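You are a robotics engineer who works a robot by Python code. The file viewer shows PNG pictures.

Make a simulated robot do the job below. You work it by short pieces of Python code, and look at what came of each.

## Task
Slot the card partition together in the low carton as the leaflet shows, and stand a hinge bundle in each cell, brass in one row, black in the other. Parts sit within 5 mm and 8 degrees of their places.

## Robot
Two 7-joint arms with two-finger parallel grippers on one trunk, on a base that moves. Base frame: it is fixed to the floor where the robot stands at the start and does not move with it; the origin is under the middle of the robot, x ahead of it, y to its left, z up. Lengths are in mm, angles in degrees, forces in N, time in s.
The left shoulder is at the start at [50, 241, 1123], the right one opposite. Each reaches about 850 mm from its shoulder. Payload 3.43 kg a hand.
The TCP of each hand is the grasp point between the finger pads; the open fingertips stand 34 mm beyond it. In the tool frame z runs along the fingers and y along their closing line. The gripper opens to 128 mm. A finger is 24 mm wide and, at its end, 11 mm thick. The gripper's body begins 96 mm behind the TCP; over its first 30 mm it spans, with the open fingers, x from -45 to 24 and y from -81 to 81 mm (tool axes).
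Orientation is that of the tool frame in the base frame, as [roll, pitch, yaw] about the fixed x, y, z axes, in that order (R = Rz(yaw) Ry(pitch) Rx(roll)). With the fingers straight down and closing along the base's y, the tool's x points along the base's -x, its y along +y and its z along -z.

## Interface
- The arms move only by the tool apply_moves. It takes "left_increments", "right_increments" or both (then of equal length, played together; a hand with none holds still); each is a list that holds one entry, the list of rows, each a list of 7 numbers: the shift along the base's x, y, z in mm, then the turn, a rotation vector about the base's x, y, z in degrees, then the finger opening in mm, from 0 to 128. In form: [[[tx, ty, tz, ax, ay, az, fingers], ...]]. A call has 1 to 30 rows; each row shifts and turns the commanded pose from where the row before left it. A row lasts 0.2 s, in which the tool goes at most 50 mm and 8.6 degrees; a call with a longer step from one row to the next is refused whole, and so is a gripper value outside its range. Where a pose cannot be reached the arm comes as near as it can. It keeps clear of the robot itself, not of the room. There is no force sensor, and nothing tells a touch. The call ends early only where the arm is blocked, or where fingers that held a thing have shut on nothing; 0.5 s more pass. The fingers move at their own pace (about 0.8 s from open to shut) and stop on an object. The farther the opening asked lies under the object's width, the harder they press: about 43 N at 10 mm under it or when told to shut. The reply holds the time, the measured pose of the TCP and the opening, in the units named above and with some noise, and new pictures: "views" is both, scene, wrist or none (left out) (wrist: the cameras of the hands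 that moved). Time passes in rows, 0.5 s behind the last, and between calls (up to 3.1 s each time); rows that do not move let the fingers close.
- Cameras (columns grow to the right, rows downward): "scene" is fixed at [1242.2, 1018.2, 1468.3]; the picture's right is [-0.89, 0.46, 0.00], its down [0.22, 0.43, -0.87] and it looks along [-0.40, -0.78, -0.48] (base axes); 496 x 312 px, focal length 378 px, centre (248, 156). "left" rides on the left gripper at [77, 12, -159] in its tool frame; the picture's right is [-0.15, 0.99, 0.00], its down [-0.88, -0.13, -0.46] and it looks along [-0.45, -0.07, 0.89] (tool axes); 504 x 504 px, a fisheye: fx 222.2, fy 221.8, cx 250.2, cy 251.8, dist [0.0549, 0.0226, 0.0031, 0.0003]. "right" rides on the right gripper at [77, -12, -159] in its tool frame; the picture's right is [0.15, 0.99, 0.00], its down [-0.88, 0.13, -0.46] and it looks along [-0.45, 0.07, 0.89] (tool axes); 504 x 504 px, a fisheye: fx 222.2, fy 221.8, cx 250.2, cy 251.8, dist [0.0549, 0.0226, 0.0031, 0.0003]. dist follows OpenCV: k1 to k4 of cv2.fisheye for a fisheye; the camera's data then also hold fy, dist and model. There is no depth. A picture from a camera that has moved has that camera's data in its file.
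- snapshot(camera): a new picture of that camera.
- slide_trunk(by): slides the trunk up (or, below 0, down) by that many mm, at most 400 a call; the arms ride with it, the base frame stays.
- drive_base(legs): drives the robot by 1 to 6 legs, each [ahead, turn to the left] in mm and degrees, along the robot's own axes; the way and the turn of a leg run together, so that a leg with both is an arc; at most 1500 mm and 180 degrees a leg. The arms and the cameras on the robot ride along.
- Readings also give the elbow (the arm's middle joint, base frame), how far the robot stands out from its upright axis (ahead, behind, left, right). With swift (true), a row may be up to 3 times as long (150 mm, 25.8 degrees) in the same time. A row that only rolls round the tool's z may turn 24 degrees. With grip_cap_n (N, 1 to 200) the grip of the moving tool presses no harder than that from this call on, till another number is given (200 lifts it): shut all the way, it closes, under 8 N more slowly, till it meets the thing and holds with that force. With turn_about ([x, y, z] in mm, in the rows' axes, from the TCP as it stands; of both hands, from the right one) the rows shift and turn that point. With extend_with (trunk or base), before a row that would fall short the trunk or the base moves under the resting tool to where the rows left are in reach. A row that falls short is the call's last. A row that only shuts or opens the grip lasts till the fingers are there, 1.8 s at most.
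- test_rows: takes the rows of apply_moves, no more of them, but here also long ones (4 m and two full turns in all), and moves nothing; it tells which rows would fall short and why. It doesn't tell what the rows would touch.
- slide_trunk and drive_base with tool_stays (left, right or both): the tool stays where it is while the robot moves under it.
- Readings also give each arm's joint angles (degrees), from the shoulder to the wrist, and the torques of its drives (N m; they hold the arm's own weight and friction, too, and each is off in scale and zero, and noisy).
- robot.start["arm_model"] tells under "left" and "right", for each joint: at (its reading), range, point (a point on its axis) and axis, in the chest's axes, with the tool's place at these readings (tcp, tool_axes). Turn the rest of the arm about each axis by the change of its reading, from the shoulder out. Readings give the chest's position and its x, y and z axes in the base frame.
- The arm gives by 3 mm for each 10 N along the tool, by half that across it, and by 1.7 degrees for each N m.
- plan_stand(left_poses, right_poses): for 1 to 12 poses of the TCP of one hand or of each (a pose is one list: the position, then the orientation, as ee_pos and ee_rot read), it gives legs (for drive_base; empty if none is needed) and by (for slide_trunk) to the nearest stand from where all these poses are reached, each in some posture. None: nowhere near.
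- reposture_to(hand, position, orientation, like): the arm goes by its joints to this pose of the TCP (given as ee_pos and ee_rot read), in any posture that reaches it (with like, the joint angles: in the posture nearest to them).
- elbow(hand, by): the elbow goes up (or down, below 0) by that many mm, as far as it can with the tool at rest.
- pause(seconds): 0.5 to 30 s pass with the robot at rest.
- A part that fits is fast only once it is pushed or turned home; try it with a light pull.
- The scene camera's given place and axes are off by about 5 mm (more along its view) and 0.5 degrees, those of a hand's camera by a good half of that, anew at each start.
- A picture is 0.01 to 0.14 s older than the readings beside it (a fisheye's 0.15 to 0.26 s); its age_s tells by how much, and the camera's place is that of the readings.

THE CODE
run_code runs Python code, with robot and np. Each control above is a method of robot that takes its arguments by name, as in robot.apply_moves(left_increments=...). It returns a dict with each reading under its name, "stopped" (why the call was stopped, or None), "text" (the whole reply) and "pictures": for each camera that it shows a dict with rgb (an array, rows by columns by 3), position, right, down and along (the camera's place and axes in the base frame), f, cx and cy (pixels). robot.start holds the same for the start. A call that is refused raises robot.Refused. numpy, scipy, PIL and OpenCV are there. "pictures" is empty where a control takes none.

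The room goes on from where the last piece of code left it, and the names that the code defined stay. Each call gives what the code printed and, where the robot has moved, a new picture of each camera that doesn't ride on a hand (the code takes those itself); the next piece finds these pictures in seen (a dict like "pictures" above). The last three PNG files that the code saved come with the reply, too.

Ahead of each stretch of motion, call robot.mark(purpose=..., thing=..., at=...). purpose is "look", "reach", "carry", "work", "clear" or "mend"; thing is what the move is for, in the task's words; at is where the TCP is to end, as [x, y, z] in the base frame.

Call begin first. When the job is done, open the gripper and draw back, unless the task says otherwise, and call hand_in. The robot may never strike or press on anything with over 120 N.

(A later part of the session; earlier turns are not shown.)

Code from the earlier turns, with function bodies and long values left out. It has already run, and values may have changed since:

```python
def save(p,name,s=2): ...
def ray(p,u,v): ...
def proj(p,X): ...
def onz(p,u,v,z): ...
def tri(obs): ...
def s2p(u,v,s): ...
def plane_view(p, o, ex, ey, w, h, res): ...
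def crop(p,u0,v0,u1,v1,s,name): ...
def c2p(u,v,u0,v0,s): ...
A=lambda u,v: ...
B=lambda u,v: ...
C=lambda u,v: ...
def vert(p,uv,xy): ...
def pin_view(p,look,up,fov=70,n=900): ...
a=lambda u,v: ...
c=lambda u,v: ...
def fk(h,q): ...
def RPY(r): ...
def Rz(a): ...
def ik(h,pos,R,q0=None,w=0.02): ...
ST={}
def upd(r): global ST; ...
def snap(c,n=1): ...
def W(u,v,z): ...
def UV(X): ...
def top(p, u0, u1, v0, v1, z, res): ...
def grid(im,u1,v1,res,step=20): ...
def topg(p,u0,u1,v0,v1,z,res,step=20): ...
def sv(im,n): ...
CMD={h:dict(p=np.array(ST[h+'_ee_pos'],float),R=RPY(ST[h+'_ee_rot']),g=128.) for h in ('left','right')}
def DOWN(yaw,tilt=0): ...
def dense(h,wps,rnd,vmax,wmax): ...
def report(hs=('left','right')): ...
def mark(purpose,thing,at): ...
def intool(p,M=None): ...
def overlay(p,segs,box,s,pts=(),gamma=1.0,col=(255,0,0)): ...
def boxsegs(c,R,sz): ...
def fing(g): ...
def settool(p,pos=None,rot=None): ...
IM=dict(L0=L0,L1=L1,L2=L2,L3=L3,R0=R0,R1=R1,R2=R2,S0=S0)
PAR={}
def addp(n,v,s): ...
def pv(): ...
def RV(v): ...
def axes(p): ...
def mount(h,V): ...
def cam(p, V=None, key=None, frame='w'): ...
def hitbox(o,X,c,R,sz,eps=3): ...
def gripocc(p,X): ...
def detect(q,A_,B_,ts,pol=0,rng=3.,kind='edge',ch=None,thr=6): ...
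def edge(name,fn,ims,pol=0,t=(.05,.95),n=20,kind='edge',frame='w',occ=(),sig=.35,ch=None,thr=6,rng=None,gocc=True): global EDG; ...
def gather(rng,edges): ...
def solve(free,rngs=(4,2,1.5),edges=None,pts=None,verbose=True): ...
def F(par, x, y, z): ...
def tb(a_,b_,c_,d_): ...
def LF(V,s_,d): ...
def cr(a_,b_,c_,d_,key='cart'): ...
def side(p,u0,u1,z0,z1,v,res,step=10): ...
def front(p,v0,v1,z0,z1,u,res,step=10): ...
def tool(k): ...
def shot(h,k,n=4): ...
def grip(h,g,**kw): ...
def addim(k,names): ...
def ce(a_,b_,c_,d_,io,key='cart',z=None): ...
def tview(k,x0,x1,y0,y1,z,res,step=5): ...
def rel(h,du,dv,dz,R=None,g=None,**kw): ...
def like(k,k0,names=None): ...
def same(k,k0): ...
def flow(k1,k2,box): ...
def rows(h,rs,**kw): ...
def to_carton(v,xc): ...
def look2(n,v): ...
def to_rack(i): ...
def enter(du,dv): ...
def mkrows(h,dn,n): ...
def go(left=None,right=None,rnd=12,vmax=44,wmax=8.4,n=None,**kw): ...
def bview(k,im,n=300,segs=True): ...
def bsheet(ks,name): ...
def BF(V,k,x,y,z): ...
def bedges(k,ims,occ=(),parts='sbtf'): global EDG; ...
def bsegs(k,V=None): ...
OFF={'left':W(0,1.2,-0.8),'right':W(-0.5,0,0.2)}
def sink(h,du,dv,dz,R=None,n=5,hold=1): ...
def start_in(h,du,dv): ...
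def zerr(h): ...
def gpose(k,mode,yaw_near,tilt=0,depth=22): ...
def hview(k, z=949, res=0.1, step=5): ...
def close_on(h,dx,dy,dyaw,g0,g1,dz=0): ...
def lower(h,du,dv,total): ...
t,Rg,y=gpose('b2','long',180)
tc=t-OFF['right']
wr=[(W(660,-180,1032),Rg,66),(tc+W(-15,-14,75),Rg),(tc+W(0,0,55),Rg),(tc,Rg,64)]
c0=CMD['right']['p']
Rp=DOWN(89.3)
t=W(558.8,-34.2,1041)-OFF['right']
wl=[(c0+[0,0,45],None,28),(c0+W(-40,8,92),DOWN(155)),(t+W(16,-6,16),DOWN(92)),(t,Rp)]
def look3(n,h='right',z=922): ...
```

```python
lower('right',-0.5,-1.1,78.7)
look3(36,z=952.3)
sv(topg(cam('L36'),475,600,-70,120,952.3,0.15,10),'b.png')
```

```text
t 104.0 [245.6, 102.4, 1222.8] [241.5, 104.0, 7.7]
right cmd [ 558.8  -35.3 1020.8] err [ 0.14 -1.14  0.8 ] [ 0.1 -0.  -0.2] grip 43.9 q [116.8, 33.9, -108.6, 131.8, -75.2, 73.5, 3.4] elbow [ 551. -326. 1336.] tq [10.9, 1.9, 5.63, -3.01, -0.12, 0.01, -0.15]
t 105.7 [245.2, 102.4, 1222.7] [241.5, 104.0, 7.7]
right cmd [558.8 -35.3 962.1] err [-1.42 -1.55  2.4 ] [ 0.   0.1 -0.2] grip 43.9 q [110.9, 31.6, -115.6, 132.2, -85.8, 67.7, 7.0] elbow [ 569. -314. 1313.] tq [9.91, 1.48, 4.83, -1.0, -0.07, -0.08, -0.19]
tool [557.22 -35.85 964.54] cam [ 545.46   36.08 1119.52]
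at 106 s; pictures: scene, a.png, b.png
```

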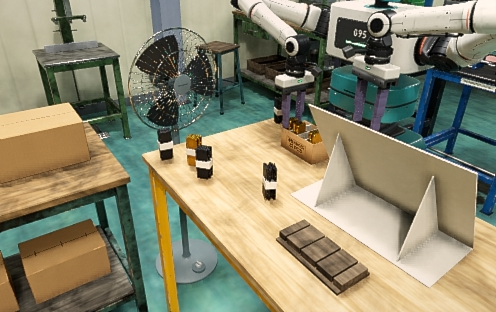

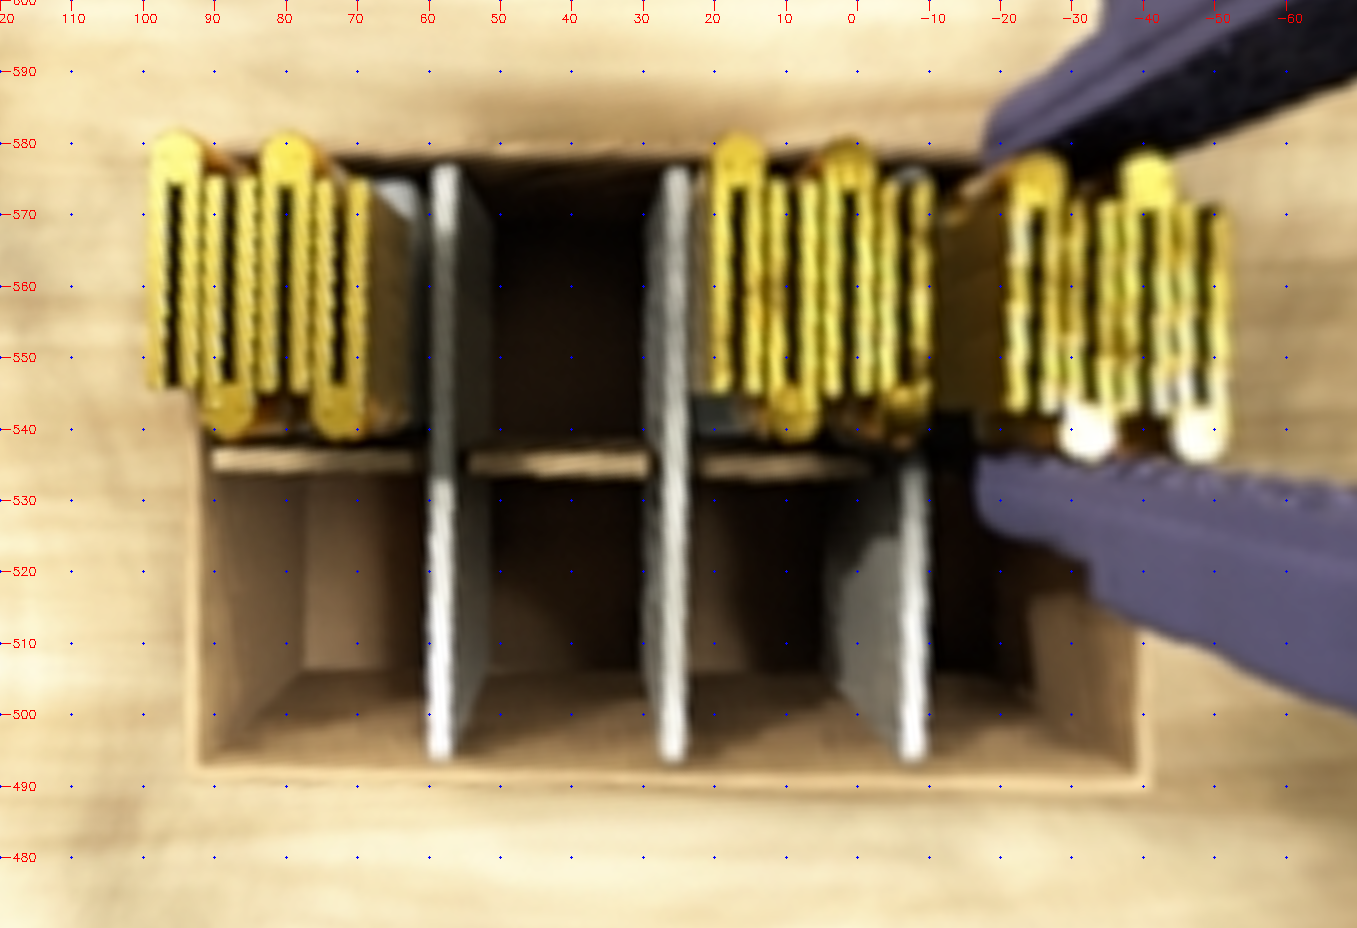

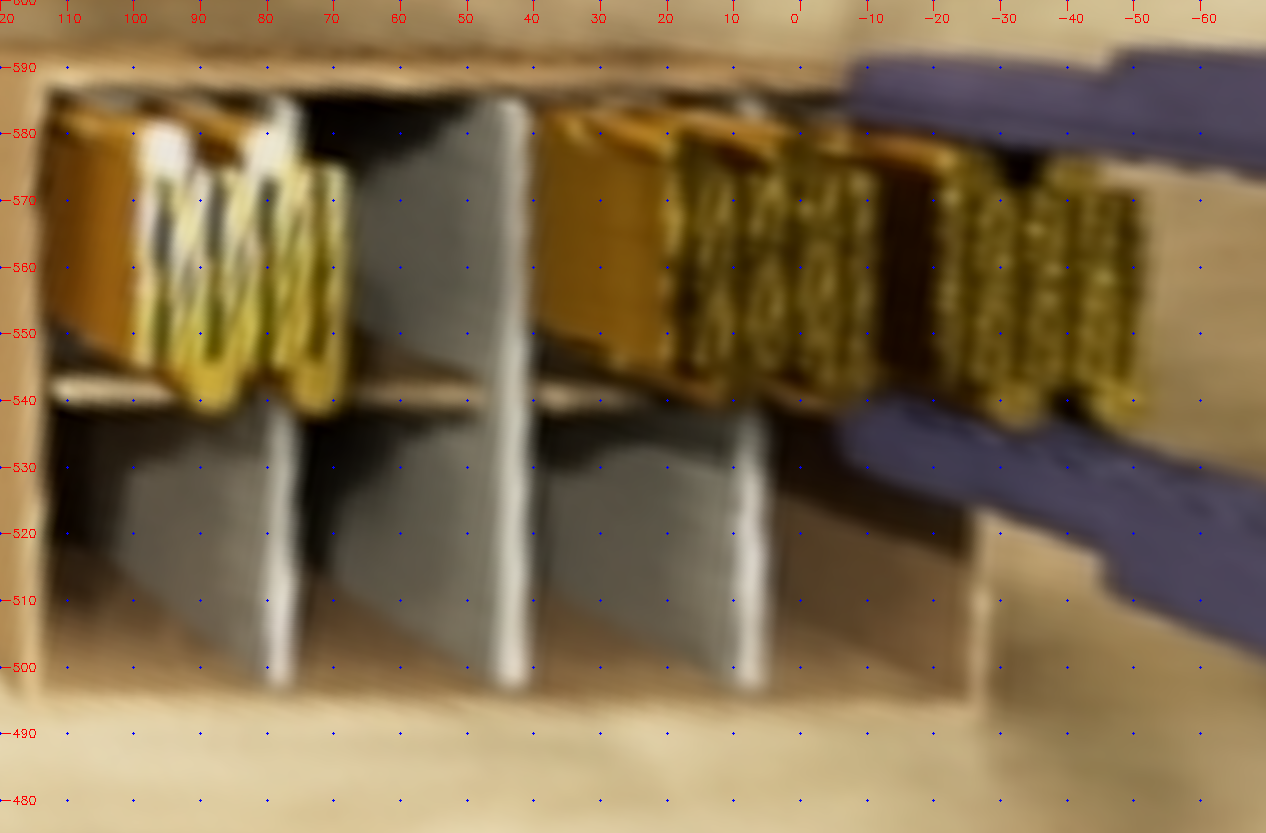

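```python
mark('clear','brass hinge bundle',W(558,-35,1020))
grip('right',56)
c0=CMD['right']['p']; t,Rg,y=gpose('b1','long',30); tc=t-OFF['right']; print(UV(t),y)
wr=[(c0+[0,0,55],None,56),(W(620,-50,1040),DOWN(78),60),(tc+W(-35,8,78),DOWN(y+2),64),(tc+W(0,0,55),Rg),(tc,Rg,64)]
go(right=wr,rnd=10,test=True)
mark('reach','brass hinge bundle',t)
go(right=wr,rnd=10,hold=1)
shot('left','L37'); shot('right','R37')
sv(hview('R37'),'b.png')
sv(topg(cam('L37'),475,600,-70,120,952.3,0.15,10),'a.png'); sv(topg(cam('R37'),860,1000,-240,20,949,0.18,10),'c.png')
```

```text
t 106.5
right cmd [558.8 -35.3 962.1] err [-0.98 -0.4   0.  ] [ 0.   0.1 -0.2] grip 55.5 q [110.7, 31.5, -115.8, 132.2, -86.2, 67.6, 7.2] elbow [ 567. -313. 1310.] tq [9.6, 0.82, 4.44, -1.44, -0.21, 0.01, -0.17]
[ 894.5  -105.69  961.  ] 33.72884158138383
13 rows: every row is in reach
t 109.8 rows 14 chest [245.4, 102.5, 1222.4]
right cmd [ 895.   -105.69  960.8 ] err [-1.16 -0.47 -0.4 ] [ 0.06 -0.08 -0.13] grip 64.0 q [94.6, 11.6, -112.8, 38.2, -69.8, 80.2, -9.2] elbow [ 616. -213. 1238.] tq [17.25, 1.21, 3.11, -3.36, -0.1, 0.0, -0.17]
R37 tool [ 893.6  -105.54  960.01] depth 23.0 up= [0.83 0.55 0.  ] left= [-0.55  0.83  0.  ]
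at 110 s; pictures: scene, b.png, a.png, c.png
```

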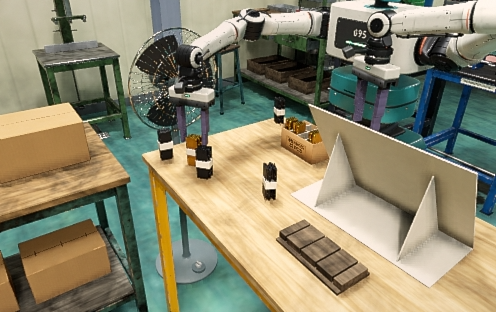

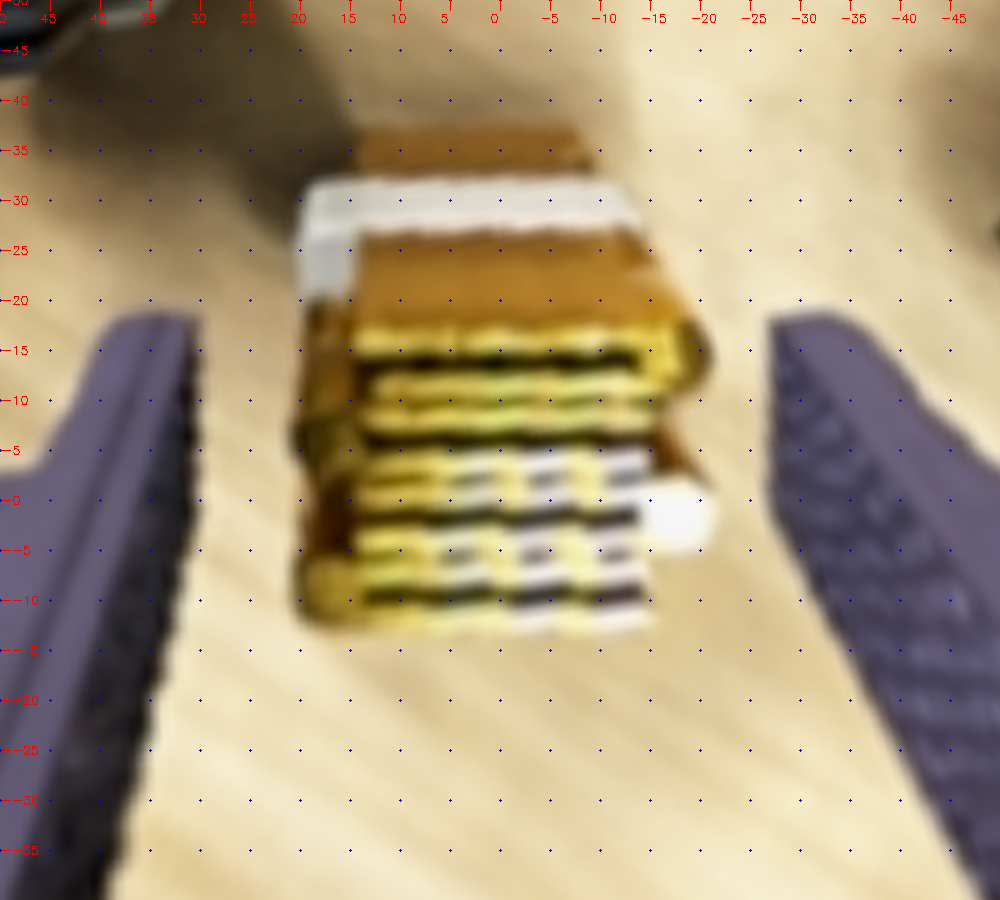

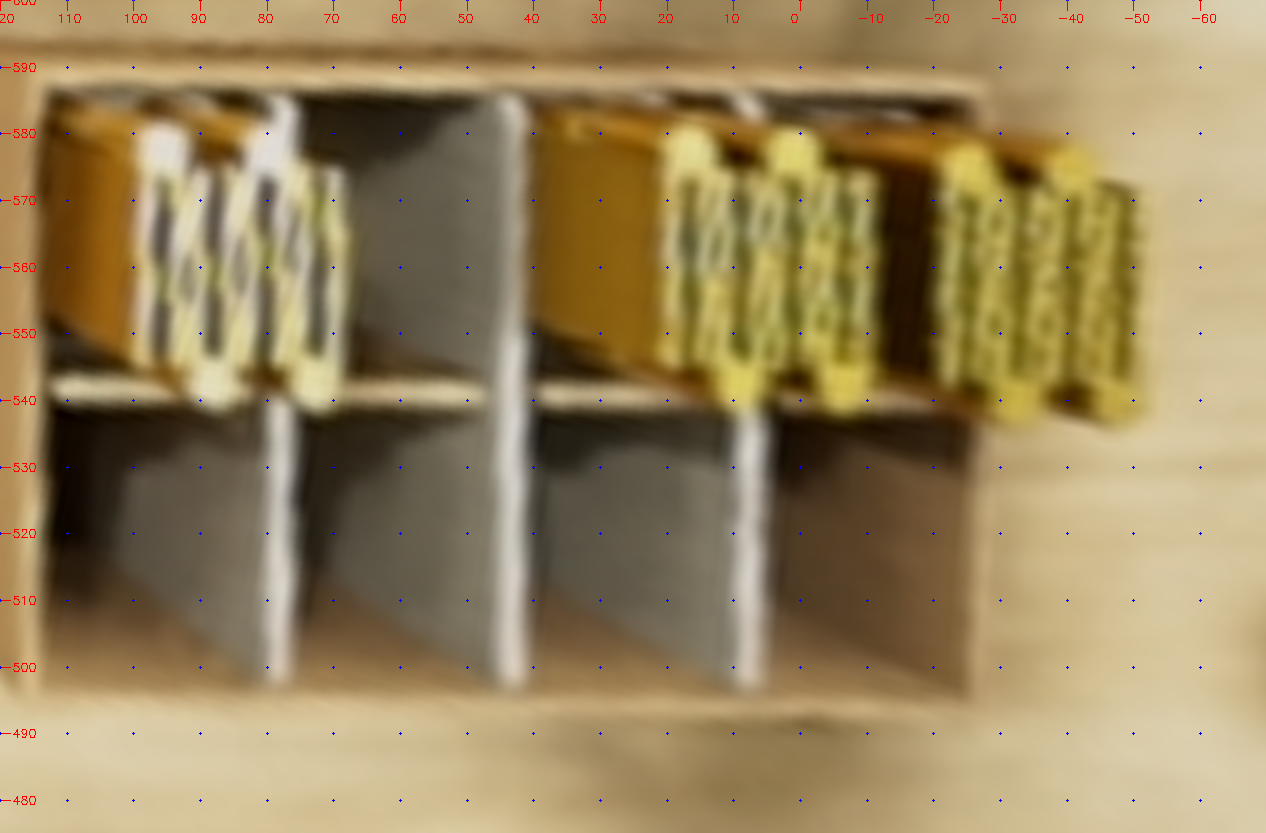

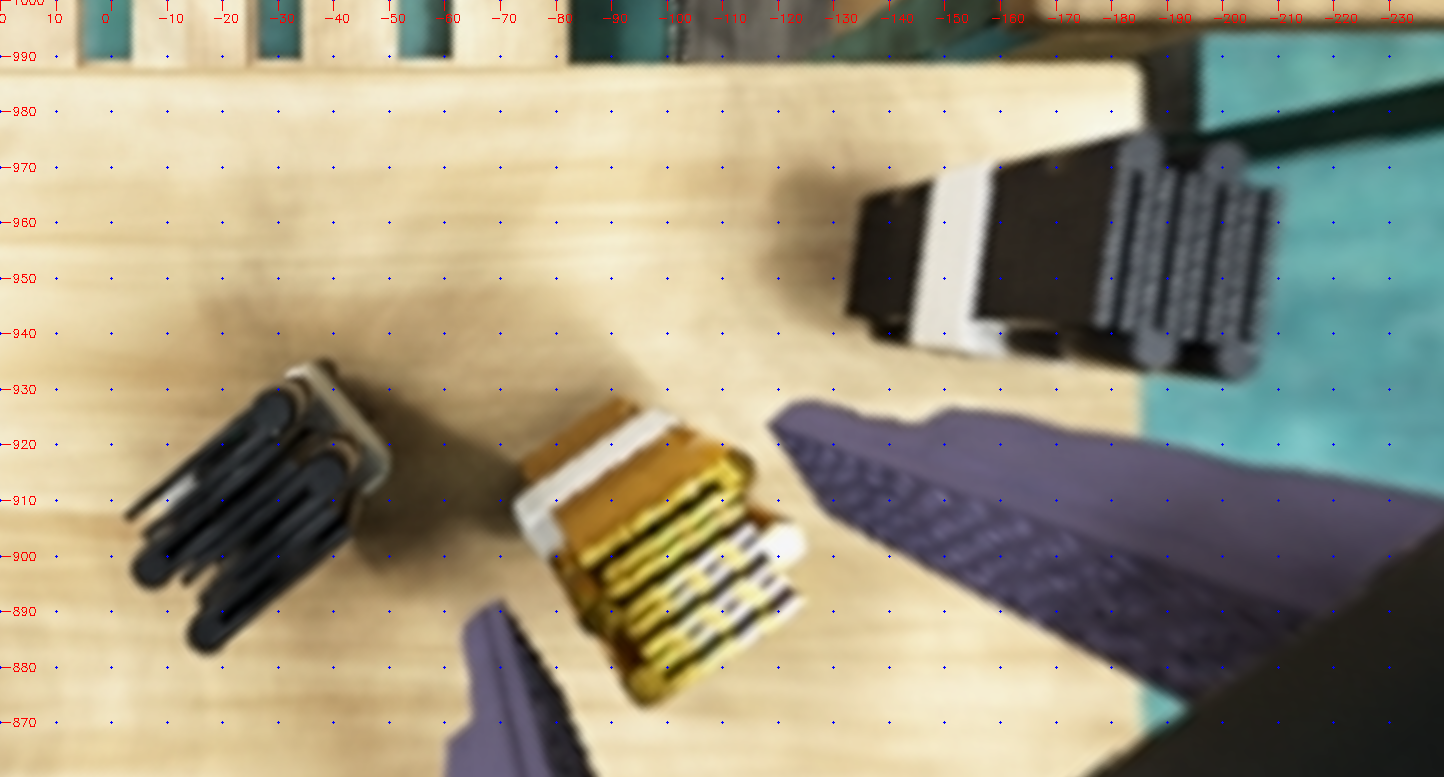

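```python
PAR['k1'][0][:]=[954.0,-194.5,-6.3]; PAR['k2'][0][:]=[905.8,-23.4,-50.8]
close_on('right',2.0,-0.3,0.4,54,28)
assert 41<ST['right_gripper_width']<46
c0=CMD['right']['p']; Rp=DOWN(89.4); t=W(560,42.8,1040.5)
wl=[(c0+[0,0,45],None,28),(c0+W(-50,5,100),DOWN(40)),(W(640,35,1082),DOWN(82)),(t+W(6,0,40),Rp),(t+W(0,0,26),Rp),(t,Rp)]
rp=go(right=wl,rnd=8,test=True)
for a_ in rp['right'][1]: print(UV(a_[0]).round(1),UV(a_[1][:,0]))
mark('carry','brass hinge bundle',W(559.5,42.6,964))
go(right=wl,rnd=8,hold=2)
look3(38)
sv(side(cam('L38'),500,610,880,1040,42.6+15,0.15),'b.png')
sv(hview('R38',tool('R38')[0][2]-11.2),'c.png')
```

```text
right cmd [ 896.83 -104.83  960.8 ] err [-0.27 -0.57  0.6 ] [-0.17 -0.11 -0.13] grip 43.8 q [94.4, 10.8, -112.7, 36.7, -69.8, 80.5, -10.3] elbow [ 617. -207. 1240.] tq [16.94, 0.66, 3.18, -2.24, 0.16, 0.09, -0.13]
13 rows: every row is in reach
[ 896.8 -104.8  982.6] [0.83 0.56 0.  ]
[ 882.3 -103.4 1021.8] [0.81 0.59 0.  ]
[ 852.8 -100.2 1053.9] [0.77 0.63 0.  ]
[ 818.5  -81.4 1063.7] [0.7  0.72 0.  ]
[ 782.1  -57.6 1067.4] [0.6 0.8 0. ]
[ 745.6  -33.8 1071.2] [0.49 0.87 0.  ]
[ 709.1  -10.1 1074.9] [0.38 0.93 0.  ]
[ 672.7   13.7 1078.7] [0.25 0.97 0.  ]
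[ 636.8   34.5 1081.7] [0.13 0.99 0.  ]
[ 593.5   39.9 1081.1] [0.06 1.   0.  ]
[ 561.8   42.8 1068.3] [0.01 1.   0.  ]
[ 560.    42.8 1047.8] [0.01 1.   0.  ]
[ 560.    42.8 1040.5] [0.01 1.   0.  ]
t 114.1 rows 15 chest [245.6, 102.5, 1223.2]
right cmd [ 560.    42.8 1040.5] err [ 0.02 -0.46  1.4 ] [-0.1  0.2 -0.2] grip 43.8 q [117.8, 18.2, -104.1, 121.3, -69.0, 72.9, 7.8] elbow [ 577. -248. 1363.] tq [12.04, 3.85, 6.41, -3.8, -0.02, 0.09, -0.23]
tool [ 559.2    42.88 1041.78] cam [ 547.88  115.08 1196.68]
R38 tool [ 559.2    42.88 1041.78] depth 22.8 up= [0.01 1.   0.  ] left= [-1.    0.01  0.  ]
at 114 s; pictures: scene, a.png, b.png, c.png
```

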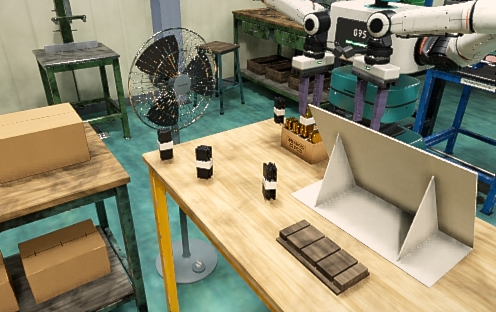

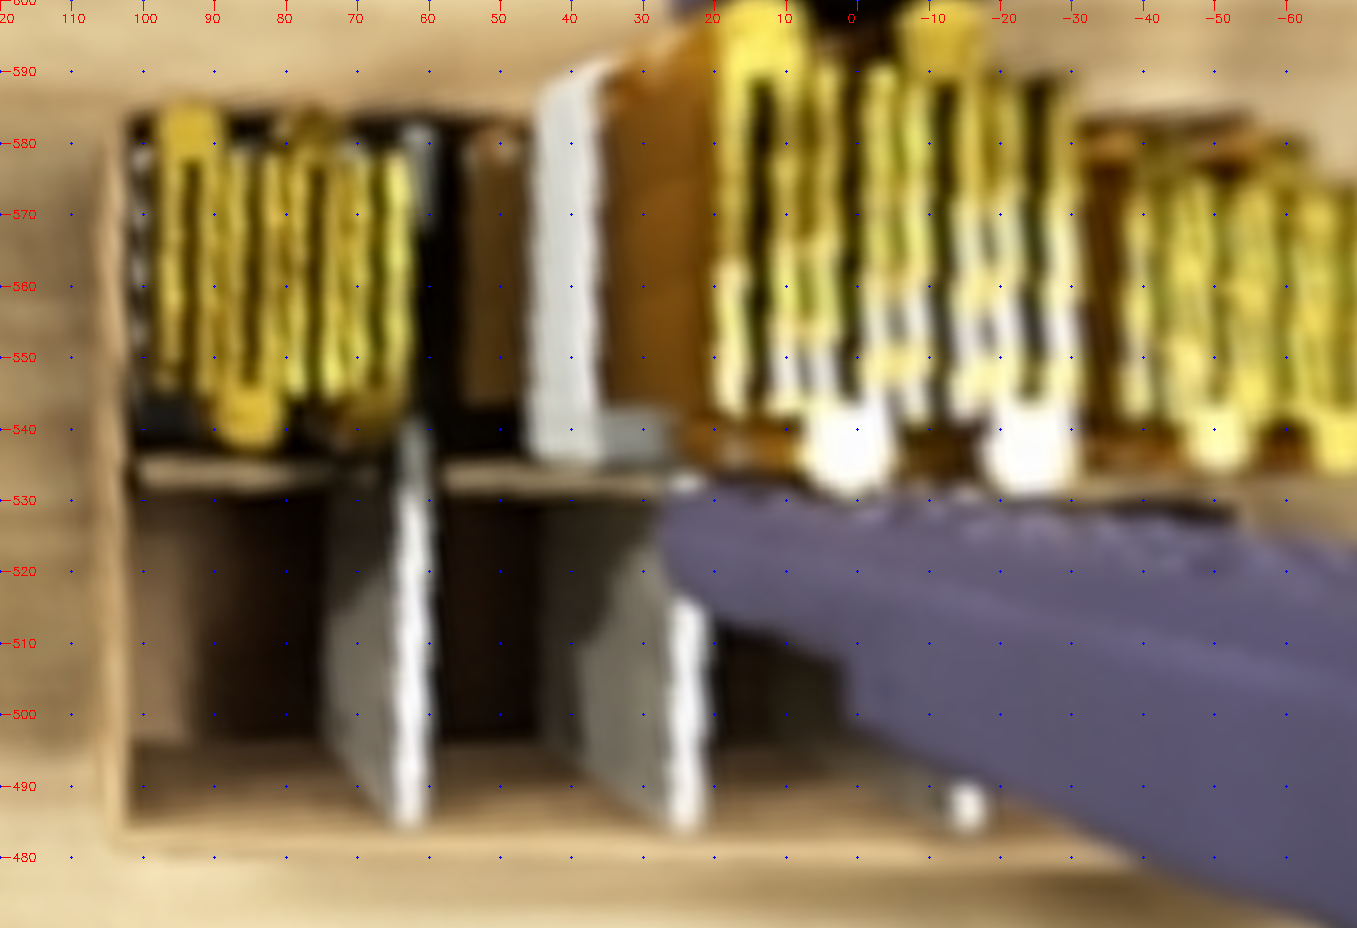

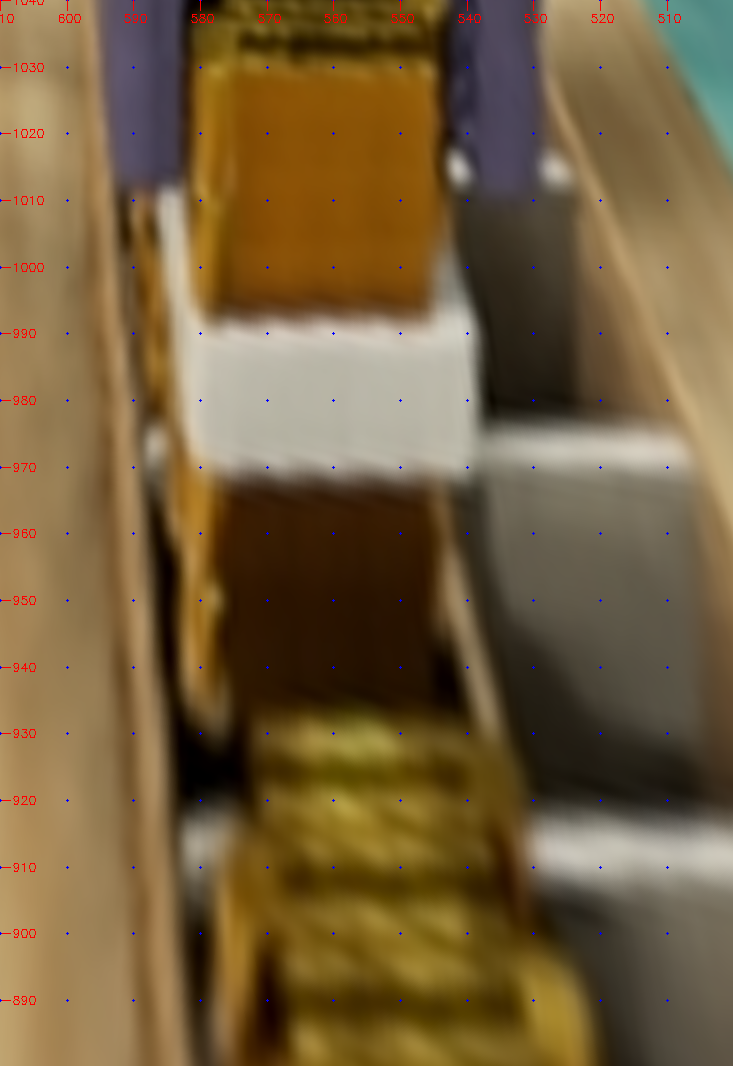

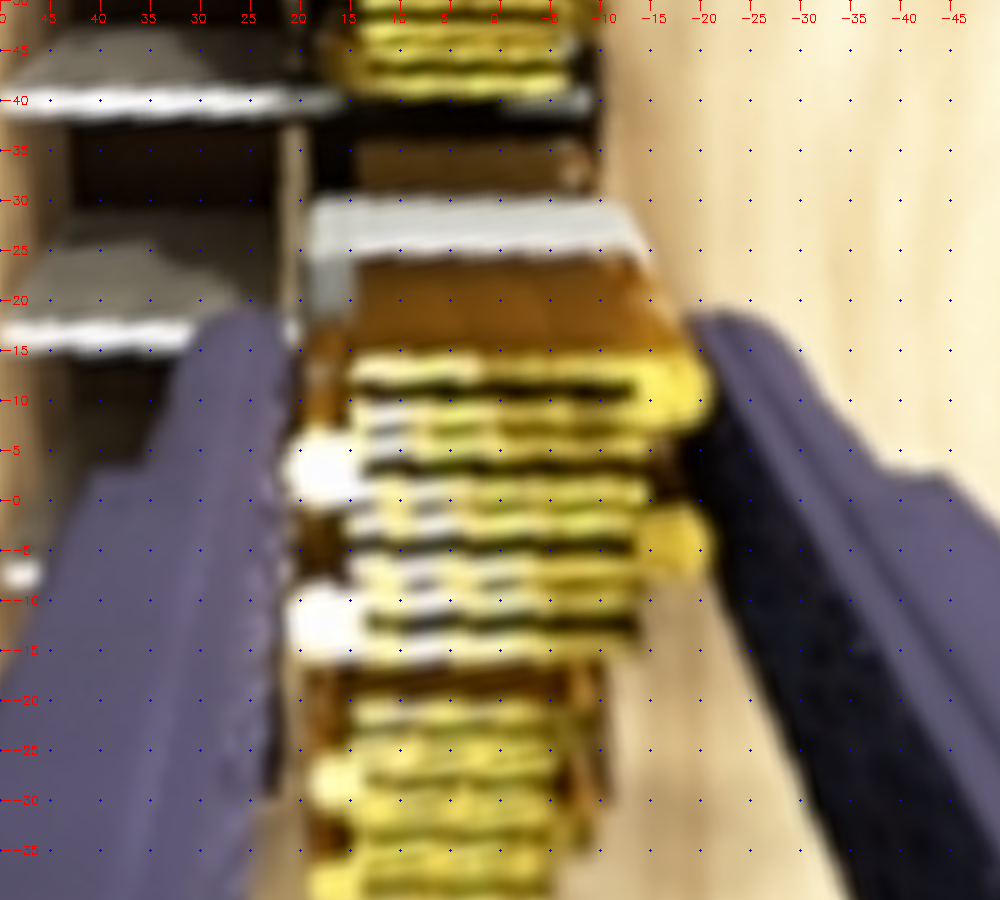

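```python
lower('right',0.8,0.6,78.0)
look3(39,z=952.3)
sv(topg(cam('L39'),475,600,-70,120,952.3,0.15,10),'b.png')
def ikw(h,p,R,q0=None):
    Rc=np.array(ST['chest axes']).T; ch=np.array(ST['chest position'])
    q,e=ik(h,Rc.T@(p-ch),Rc.T@R,ST[h+'_joint angles'] if q0 is None else q0); pts=fk(h,q)[2]
    return q.round(),round(e,1),'elbow',UV(Rc@pts[3]+ch).round(),'wrist',UV(Rc@pts[5]+ch).round(),round(np.linalg.norm(pts[5]-pts[1]))
for k,mode,yn,tilts in (('k2','flat',129,(-10,-14,-18)),('k2','long',40,(5,7)),('k1','flat',0,(13,16))):
    for tl in tilts:
        t,Rg,y=gpose(k,mode,yn,tl); print(k,mode,tl,y,ikw('right',t,Rg),ikw('right',t+[0,0,70],Rg)[-1])
print(ikw('right',W(512,43,964),DOWN(0,-14)))
```

```text
t 115.5 [245.6, 102.4, 1223.2] [241.5, 104.0, 7.7]
right cmd [ 560.8   43.4 1020.5] err [-0.05 -1.65 -0.3 ] [-0.1  0.2 -0.2] grip 43.8 q [115.7, 17.5, -106.4, 121.8, -72.4, 70.9, 8.9] elbow [ 581. -243. 1346.] tq [11.74, 3.83, 6.18, -3.79, -0.08, 0.02, -0.26]
t 117.2 [245.9, 102.8, 1223.4] [241.6, 104.0, 7.7]
right cmd [560.8  43.4 962.5] err [-0.94 -0.73  2.  ] [-0.2  0.1 -0.3] grip 43.8 q [109.9, 15.0, -112.3, 121.8, -81.4, 66.1, 12.4] elbow [ 599. -229. 1323.] tq [10.73, 1.75, 5.31, -2.34, 0.06, -0.33, -0.13]
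tool [560.1   42.9  963.98] cam [ 548.58  115.33 1118.76]
k2 flat -10 129.2 (array([  93.,   -3., -112.,   32.,  -80.,   80.,  -95.]), np.float64(0.1), 'elbow', array([ 617., -134., 1232.]), 'wrist', array([ 877.,   11., 1193.]), 598) 598
k2 flat -14 129.2 (array([  94.,   -2., -114.,   37.,  -82.,   79.,  -90.]), np.float64(0.1), 'elbow', array([ 617., -136., 1238.]), 'wrist', array([ 866.,   25., 1189.]), 592) 592
k2 flat -18 129.2 (array([  95.,   -3., -117.,   40.,  -84.,   78.,  -86.]), np.float64(0.1), 'elbow', array([ 616., -134., 1243.]), 'wrist', array([ 855.,   39., 1184.]), 586) 586
k2 long 5 39.2 (array([  93.,    3., -108.,   34.,  -73.,   77.,  -10.]), np.float64(0.1), 'elbow', array([ 619., -167., 1231.]), 'wrist', array([ 888.,  -38., 1196.]), 595) 596
k2 long 7 39.2 (array([  93.,    6., -109.,   40.,  -73.,   74.,   -8.]), np.float64(0.0), 'elbow', array([ 619., -184., 1236.]), 'wrist', array([ 881.,  -43., 1195.]), 587) 588
k1 flat 13 -6.3 (array([  94.,   20., -114.,   39.,  -75.,   68.,   24.]), np.float64(0.0), 'elbow', array([ 607., -255., 1237.]), 'wrist', array([ 896., -188., 1190.]), 589) 589
k1 flat 16 -6.3 (array([  96.,   23., -116.,   47.,  -78.,   63.,   29.]), np.float64(0.0), 'elbow', array([ 601., -272., 1246.]), 'wrist', array([ 883., -187., 1187.]), 576) 576
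(array([ 119.,   10., -122.,  120.,  -58.,   54.,   88.]), np.float64(0.0), 'elbow', array([ 584., -204., 1363.]), 'wrist', array([ 569.,   43., 1193.]), 338)
at 117 s; pictures: scene, a.png, b.png
```

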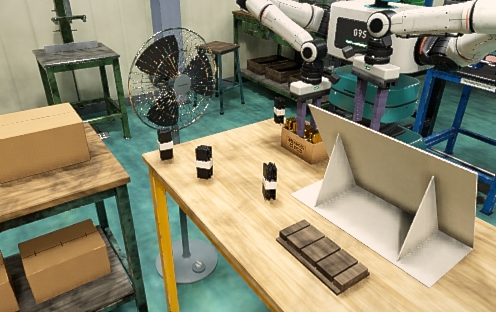

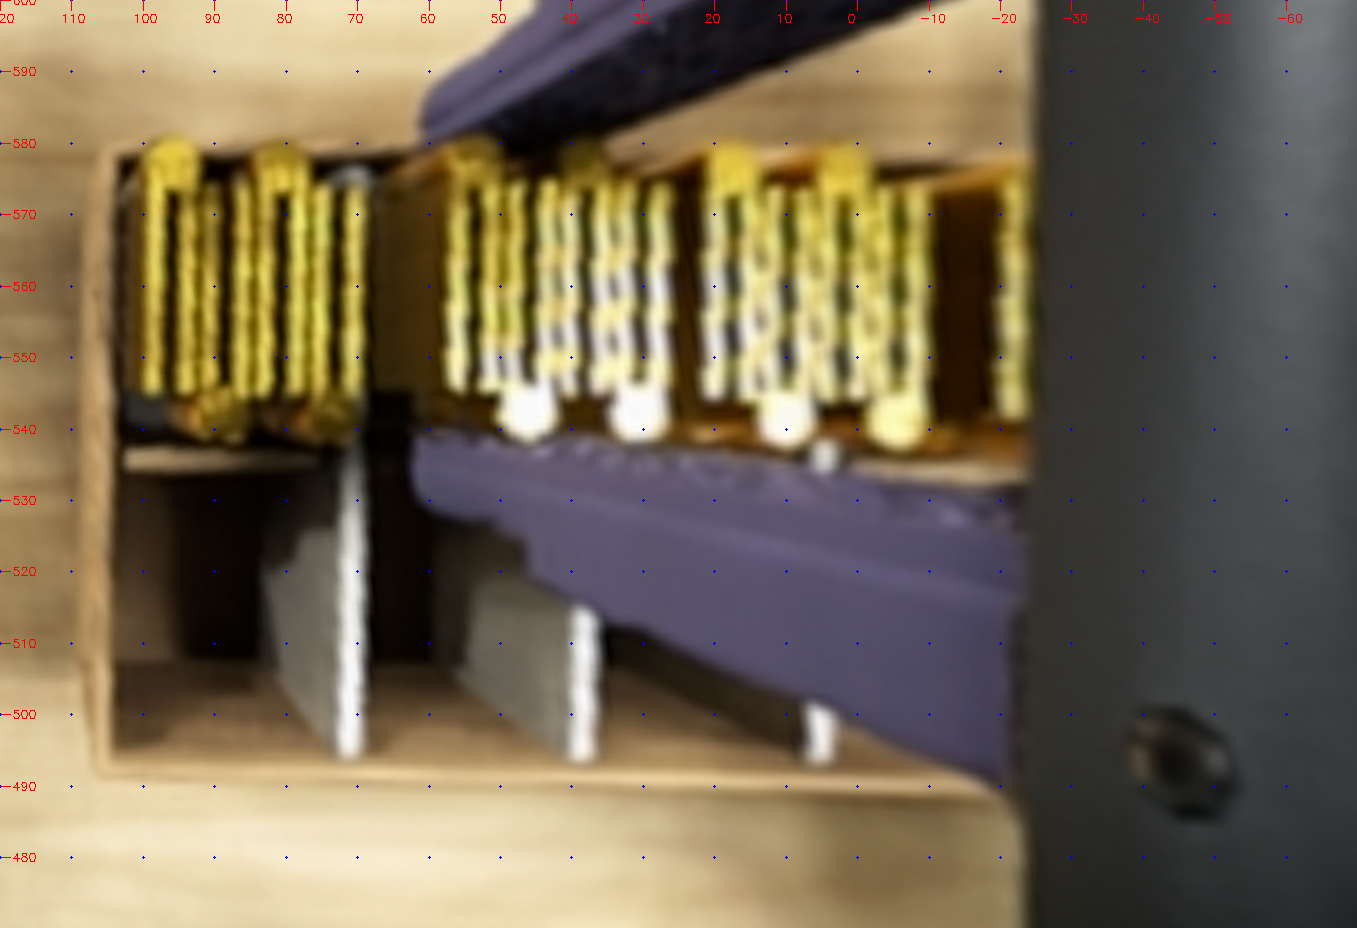

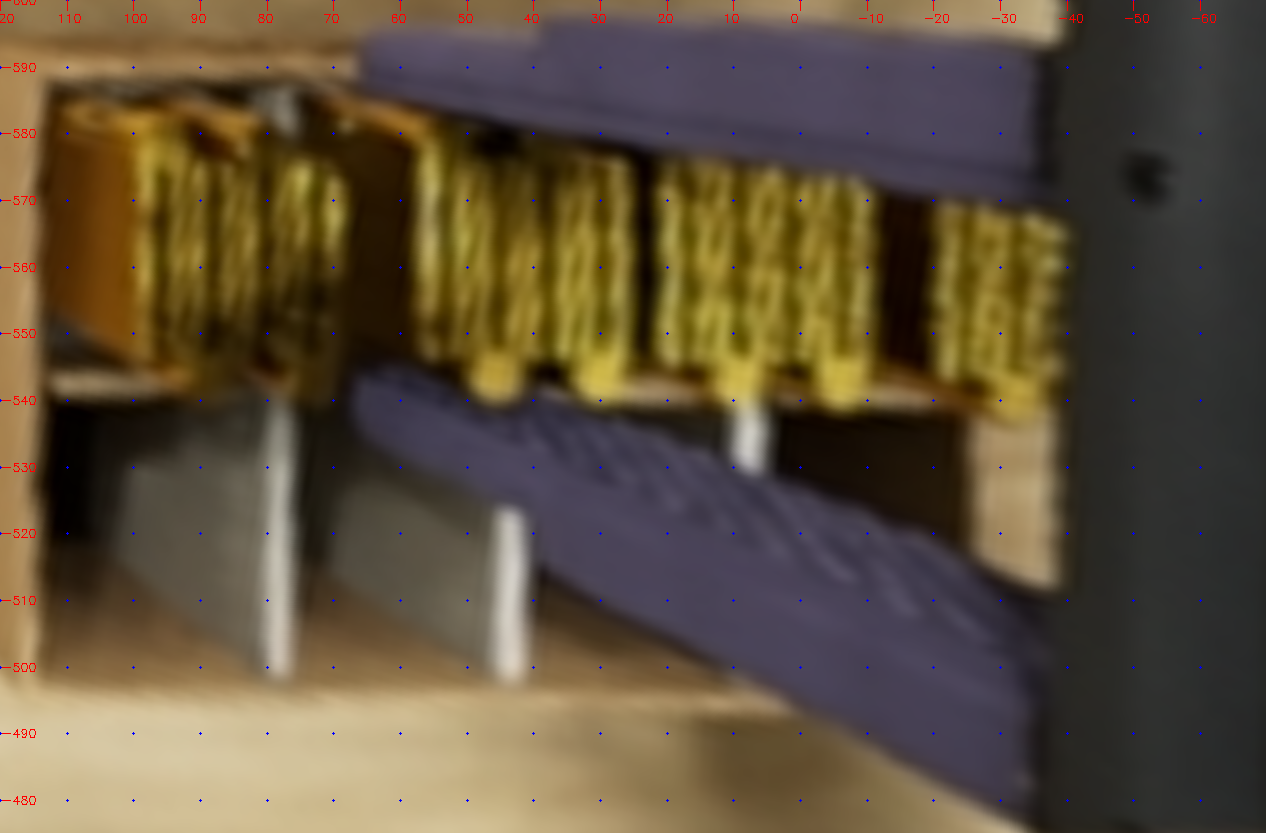

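```python
mark('clear','brass hinge bundle',W(560,43,1020))
grip('right',54)
c0=CMD['right']['p']; t,Rg,y=gpose('k2','flat',129,-13); tc=t-W(-1,-0.5,0); print(UV(t),y)
wr=[(c0+[0,0,55],None,54),(W(620,35,1040),DOWN(96,-2)),(tc+W(-35,8,78),DOWN(y-2,-13)),(tc+W(0,0,55),Rg),(tc,Rg,54)]
go(right=wr,rnd=10,test=True)
mark('reach','black hinge bundle',t)
go(right=wr,rnd=10,hold=1)
shot('left','L40'); shot('right','R40')
sv(hview('R40'),'b.png')
sv(topg(cam('L40'),475,600,-70,120,952.3,0.15,10),'a.png'); sv(topg(cam('R40'),760,860,110,220,949,0.12,10),'c.png')
```

```text
t 118.2
right cmd [560.8  43.4 962.5] err [-0.03 -0.75  1.1 ] [-0.2  0.1 -0.2] grip 53.5 q [109.7, 14.9, -112.5, 121.7, -81.6, 65.9, 12.4] elbow [ 596. -230. 1318.] tq [11.24, 2.79, 5.05, -1.8, -0.14, 0.08, -0.18]
[902.53 -19.39 960.41] 129.2
13 rows: every row is in reach
t 121.2 rows 14 chest [244.5, 102.3, 1223.3]
right cmd [903.53 -18.89 960.41] err [ 0.67 -0.49 -0.61] [ 0.  -0.  -0.1] grip 53.5 q [93.1, -3.0, -111.7, 33.8, -83.0, 80.0, -91.8] elbow [ 619. -134. 1228.] tq [17.1, 1.63, 2.74, -2.77, -0.39, 0.01, -0.16]
R40 tool [903.21 -17.71 959.38] depth 22.8 up= [-0.63  0.78  0.  ] left= [-0.78 -0.63  0.  ]
at 121 s; pictures: scene, b.png, a.png, c.png
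```

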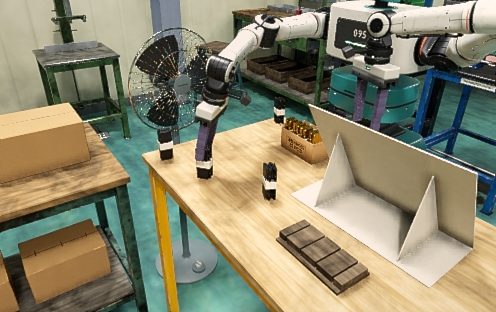

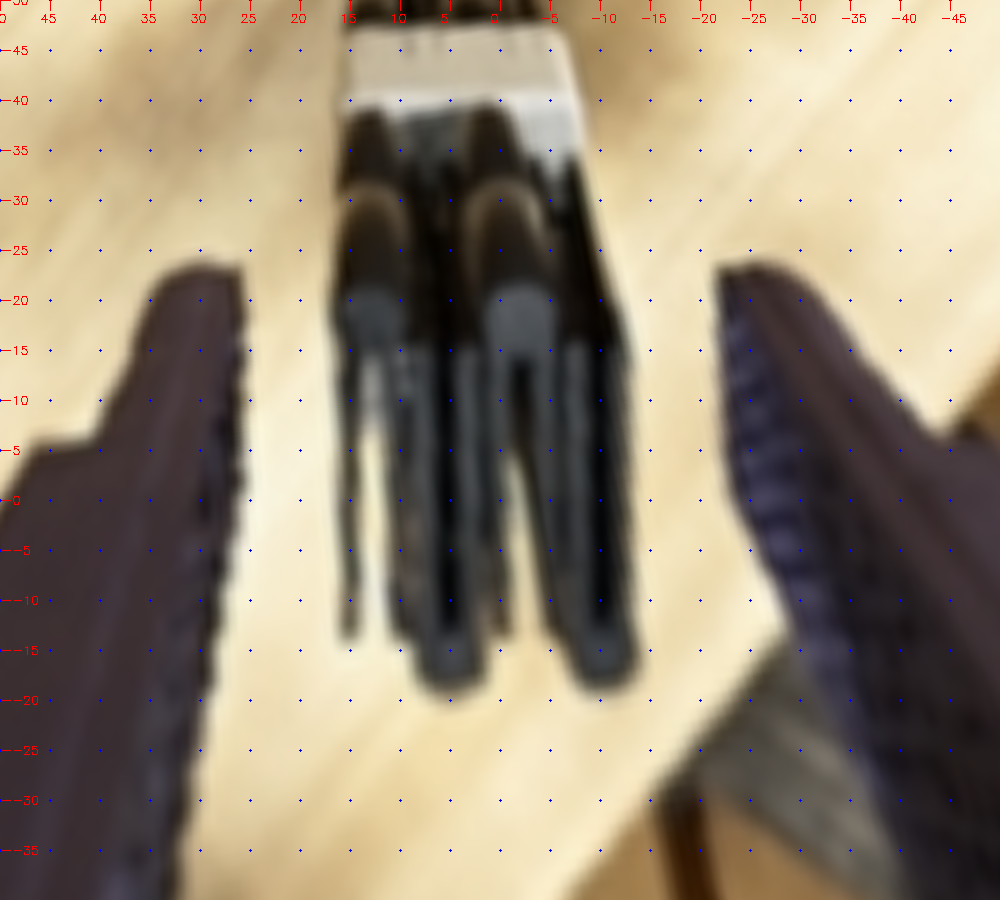

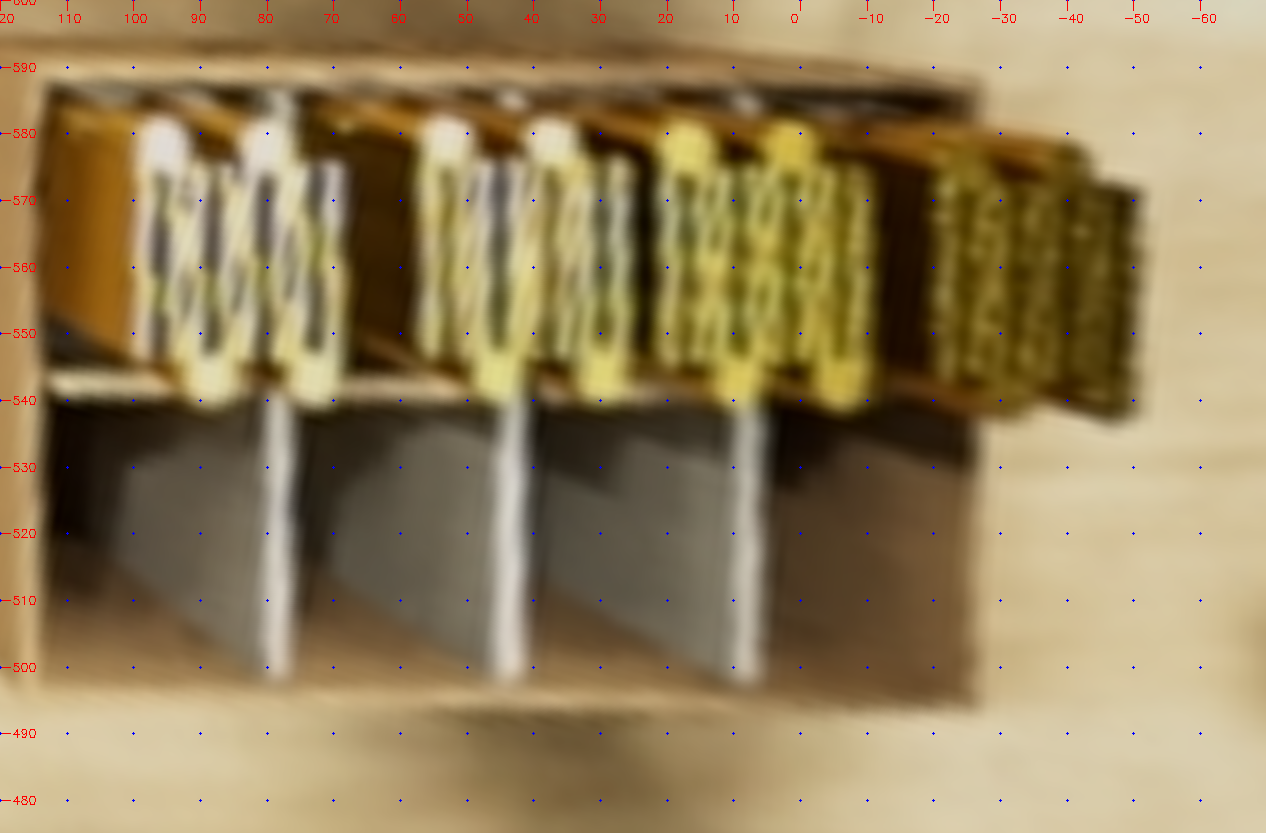

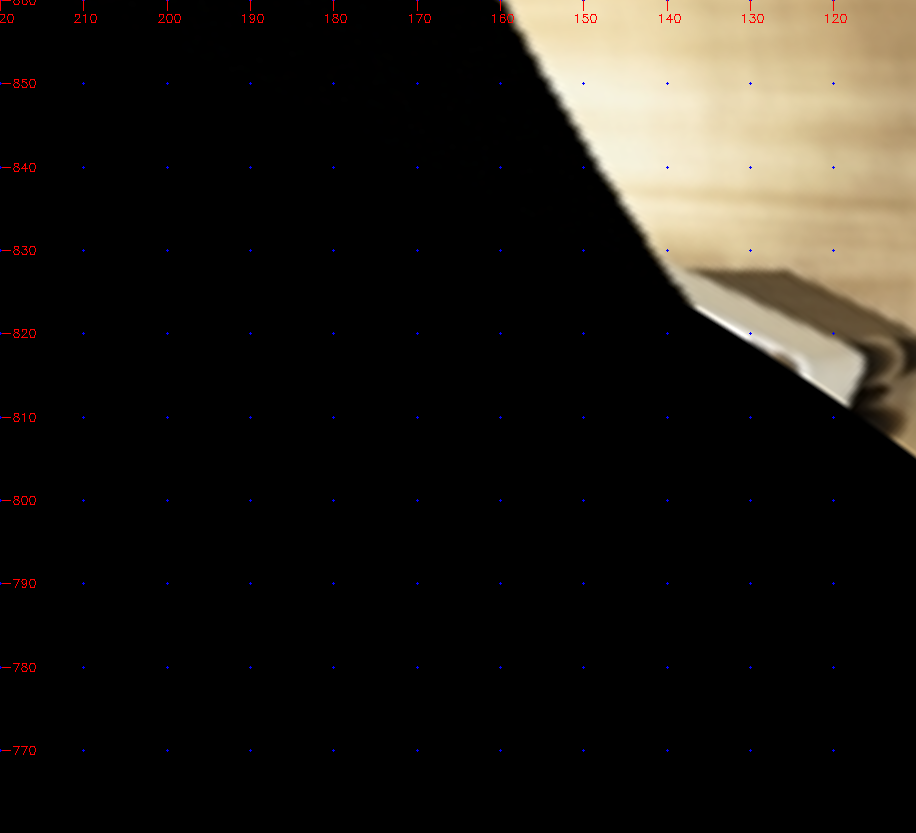

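```python
close_on('right',0.7,1.2,0.4,42,16,dz=1)
assert 29<ST['right_gripper_width']<34
c0=CMD['right']['p']; Rp=DOWN(-0.6,-13); t=W(513.4,43.8,1040.5)
wl=[(c0+[0,0,40],None,16),(c0+W(-55,3,100),DOWN(115,-13)),(W(600,38,1085),DOWN(12,-13)),(t+W(5,0,43),Rp),(t+W(0,0,28),Rp),(t,Rp)]
rp=go(right=wl,rnd=8,test=True)
for a_ in rp['right'][1][-7:]: print(UV(a_[0]).round(1),UV(a_[1][:,0]))
```

```text
right cmd [902.16 -19.11 961.41] err [ 0.18 -1.45  0.19] [ 0.06 -0.08  0.02] grip 31.7 q [93.7, -1.9, -111.7, 36.2, -83.2, 79.7, -91.2] elbow [ 617. -139. 1233.] tq [16.58, 1.71, 2.86, -3.87, -0.42, 0.31, -0.18]
21 rows: every row is in reach
[ 627.3   32.  1082.4] [ 0.89  0.39 -0.22]
[ 609.    36.  1084.1] [ 0.94  0.26 -0.22]
[ 579.6   39.4 1084.6] [ 0.96  0.15 -0.22]
[ 538.1   42.4 1083.9] [ 0.97  0.04 -0.22]
[ 514.2   43.8 1067.1] [ 0.97 -0.01 -0.22]
[ 513.4   43.8 1047.5] [ 0.97 -0.01 -0.22]
[ 513.4   43.8 1040.5] [ 0.97 -0.01 -0.22]
at 122 s; pictures: scene
```

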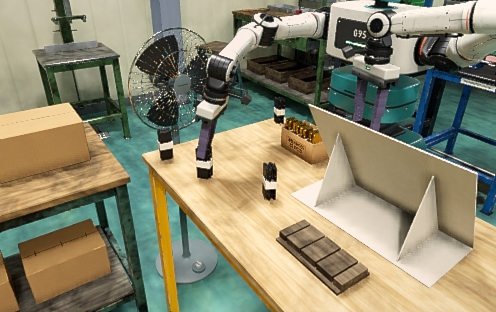

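```python
wl=[(c0+[0,0,40],None,16),(c0+W(-55,3,100),DOWN(115,-13)),(W(600,38,1092),DOWN(12,-13)),(t+W(3,0,52),Rp),(t+W(0,0,36),Rp),(t,Rp)]
mark('carry','black hinge bundle',W(513,43.3,964))
go(right=wl,rnd=8,n=22,hold=2)
look3(41)
sv(side(cam('L41'),460,570,880,1040,43.3+15,0.15),'b.png')
sv(hview('R41',tool('R41')[0][2]-12.2),'c.png')
```

```text
t 127.2 rows 24 chest [245.9, 103.1, 1222.9]
right cmd [ 513.4   43.8 1040.5] err [ 0.56 -0.68  0.8 ] [ 0.   0.2 -0.2] grip 31.7 q [127.0, 14.6, -114.4, 120.2, -47.8, 63.0, 85.4] elbow [ 554. -226. 1400.] tq [11.33, 4.09, 5.58, -4.5, 0.4, 0.19, -0.24]
tool [ 513.2   43.8 1040.7] cam [ 618.72   55.18 1175.12]
R41 tool [ 513.2   43.8 1040.7] depth 20.9 up= [ 1.   -0.02  0.  ] left= [0.02 1.   0.  ]
at 127 s; pictures: scene, a.png, b.png, c.png
```

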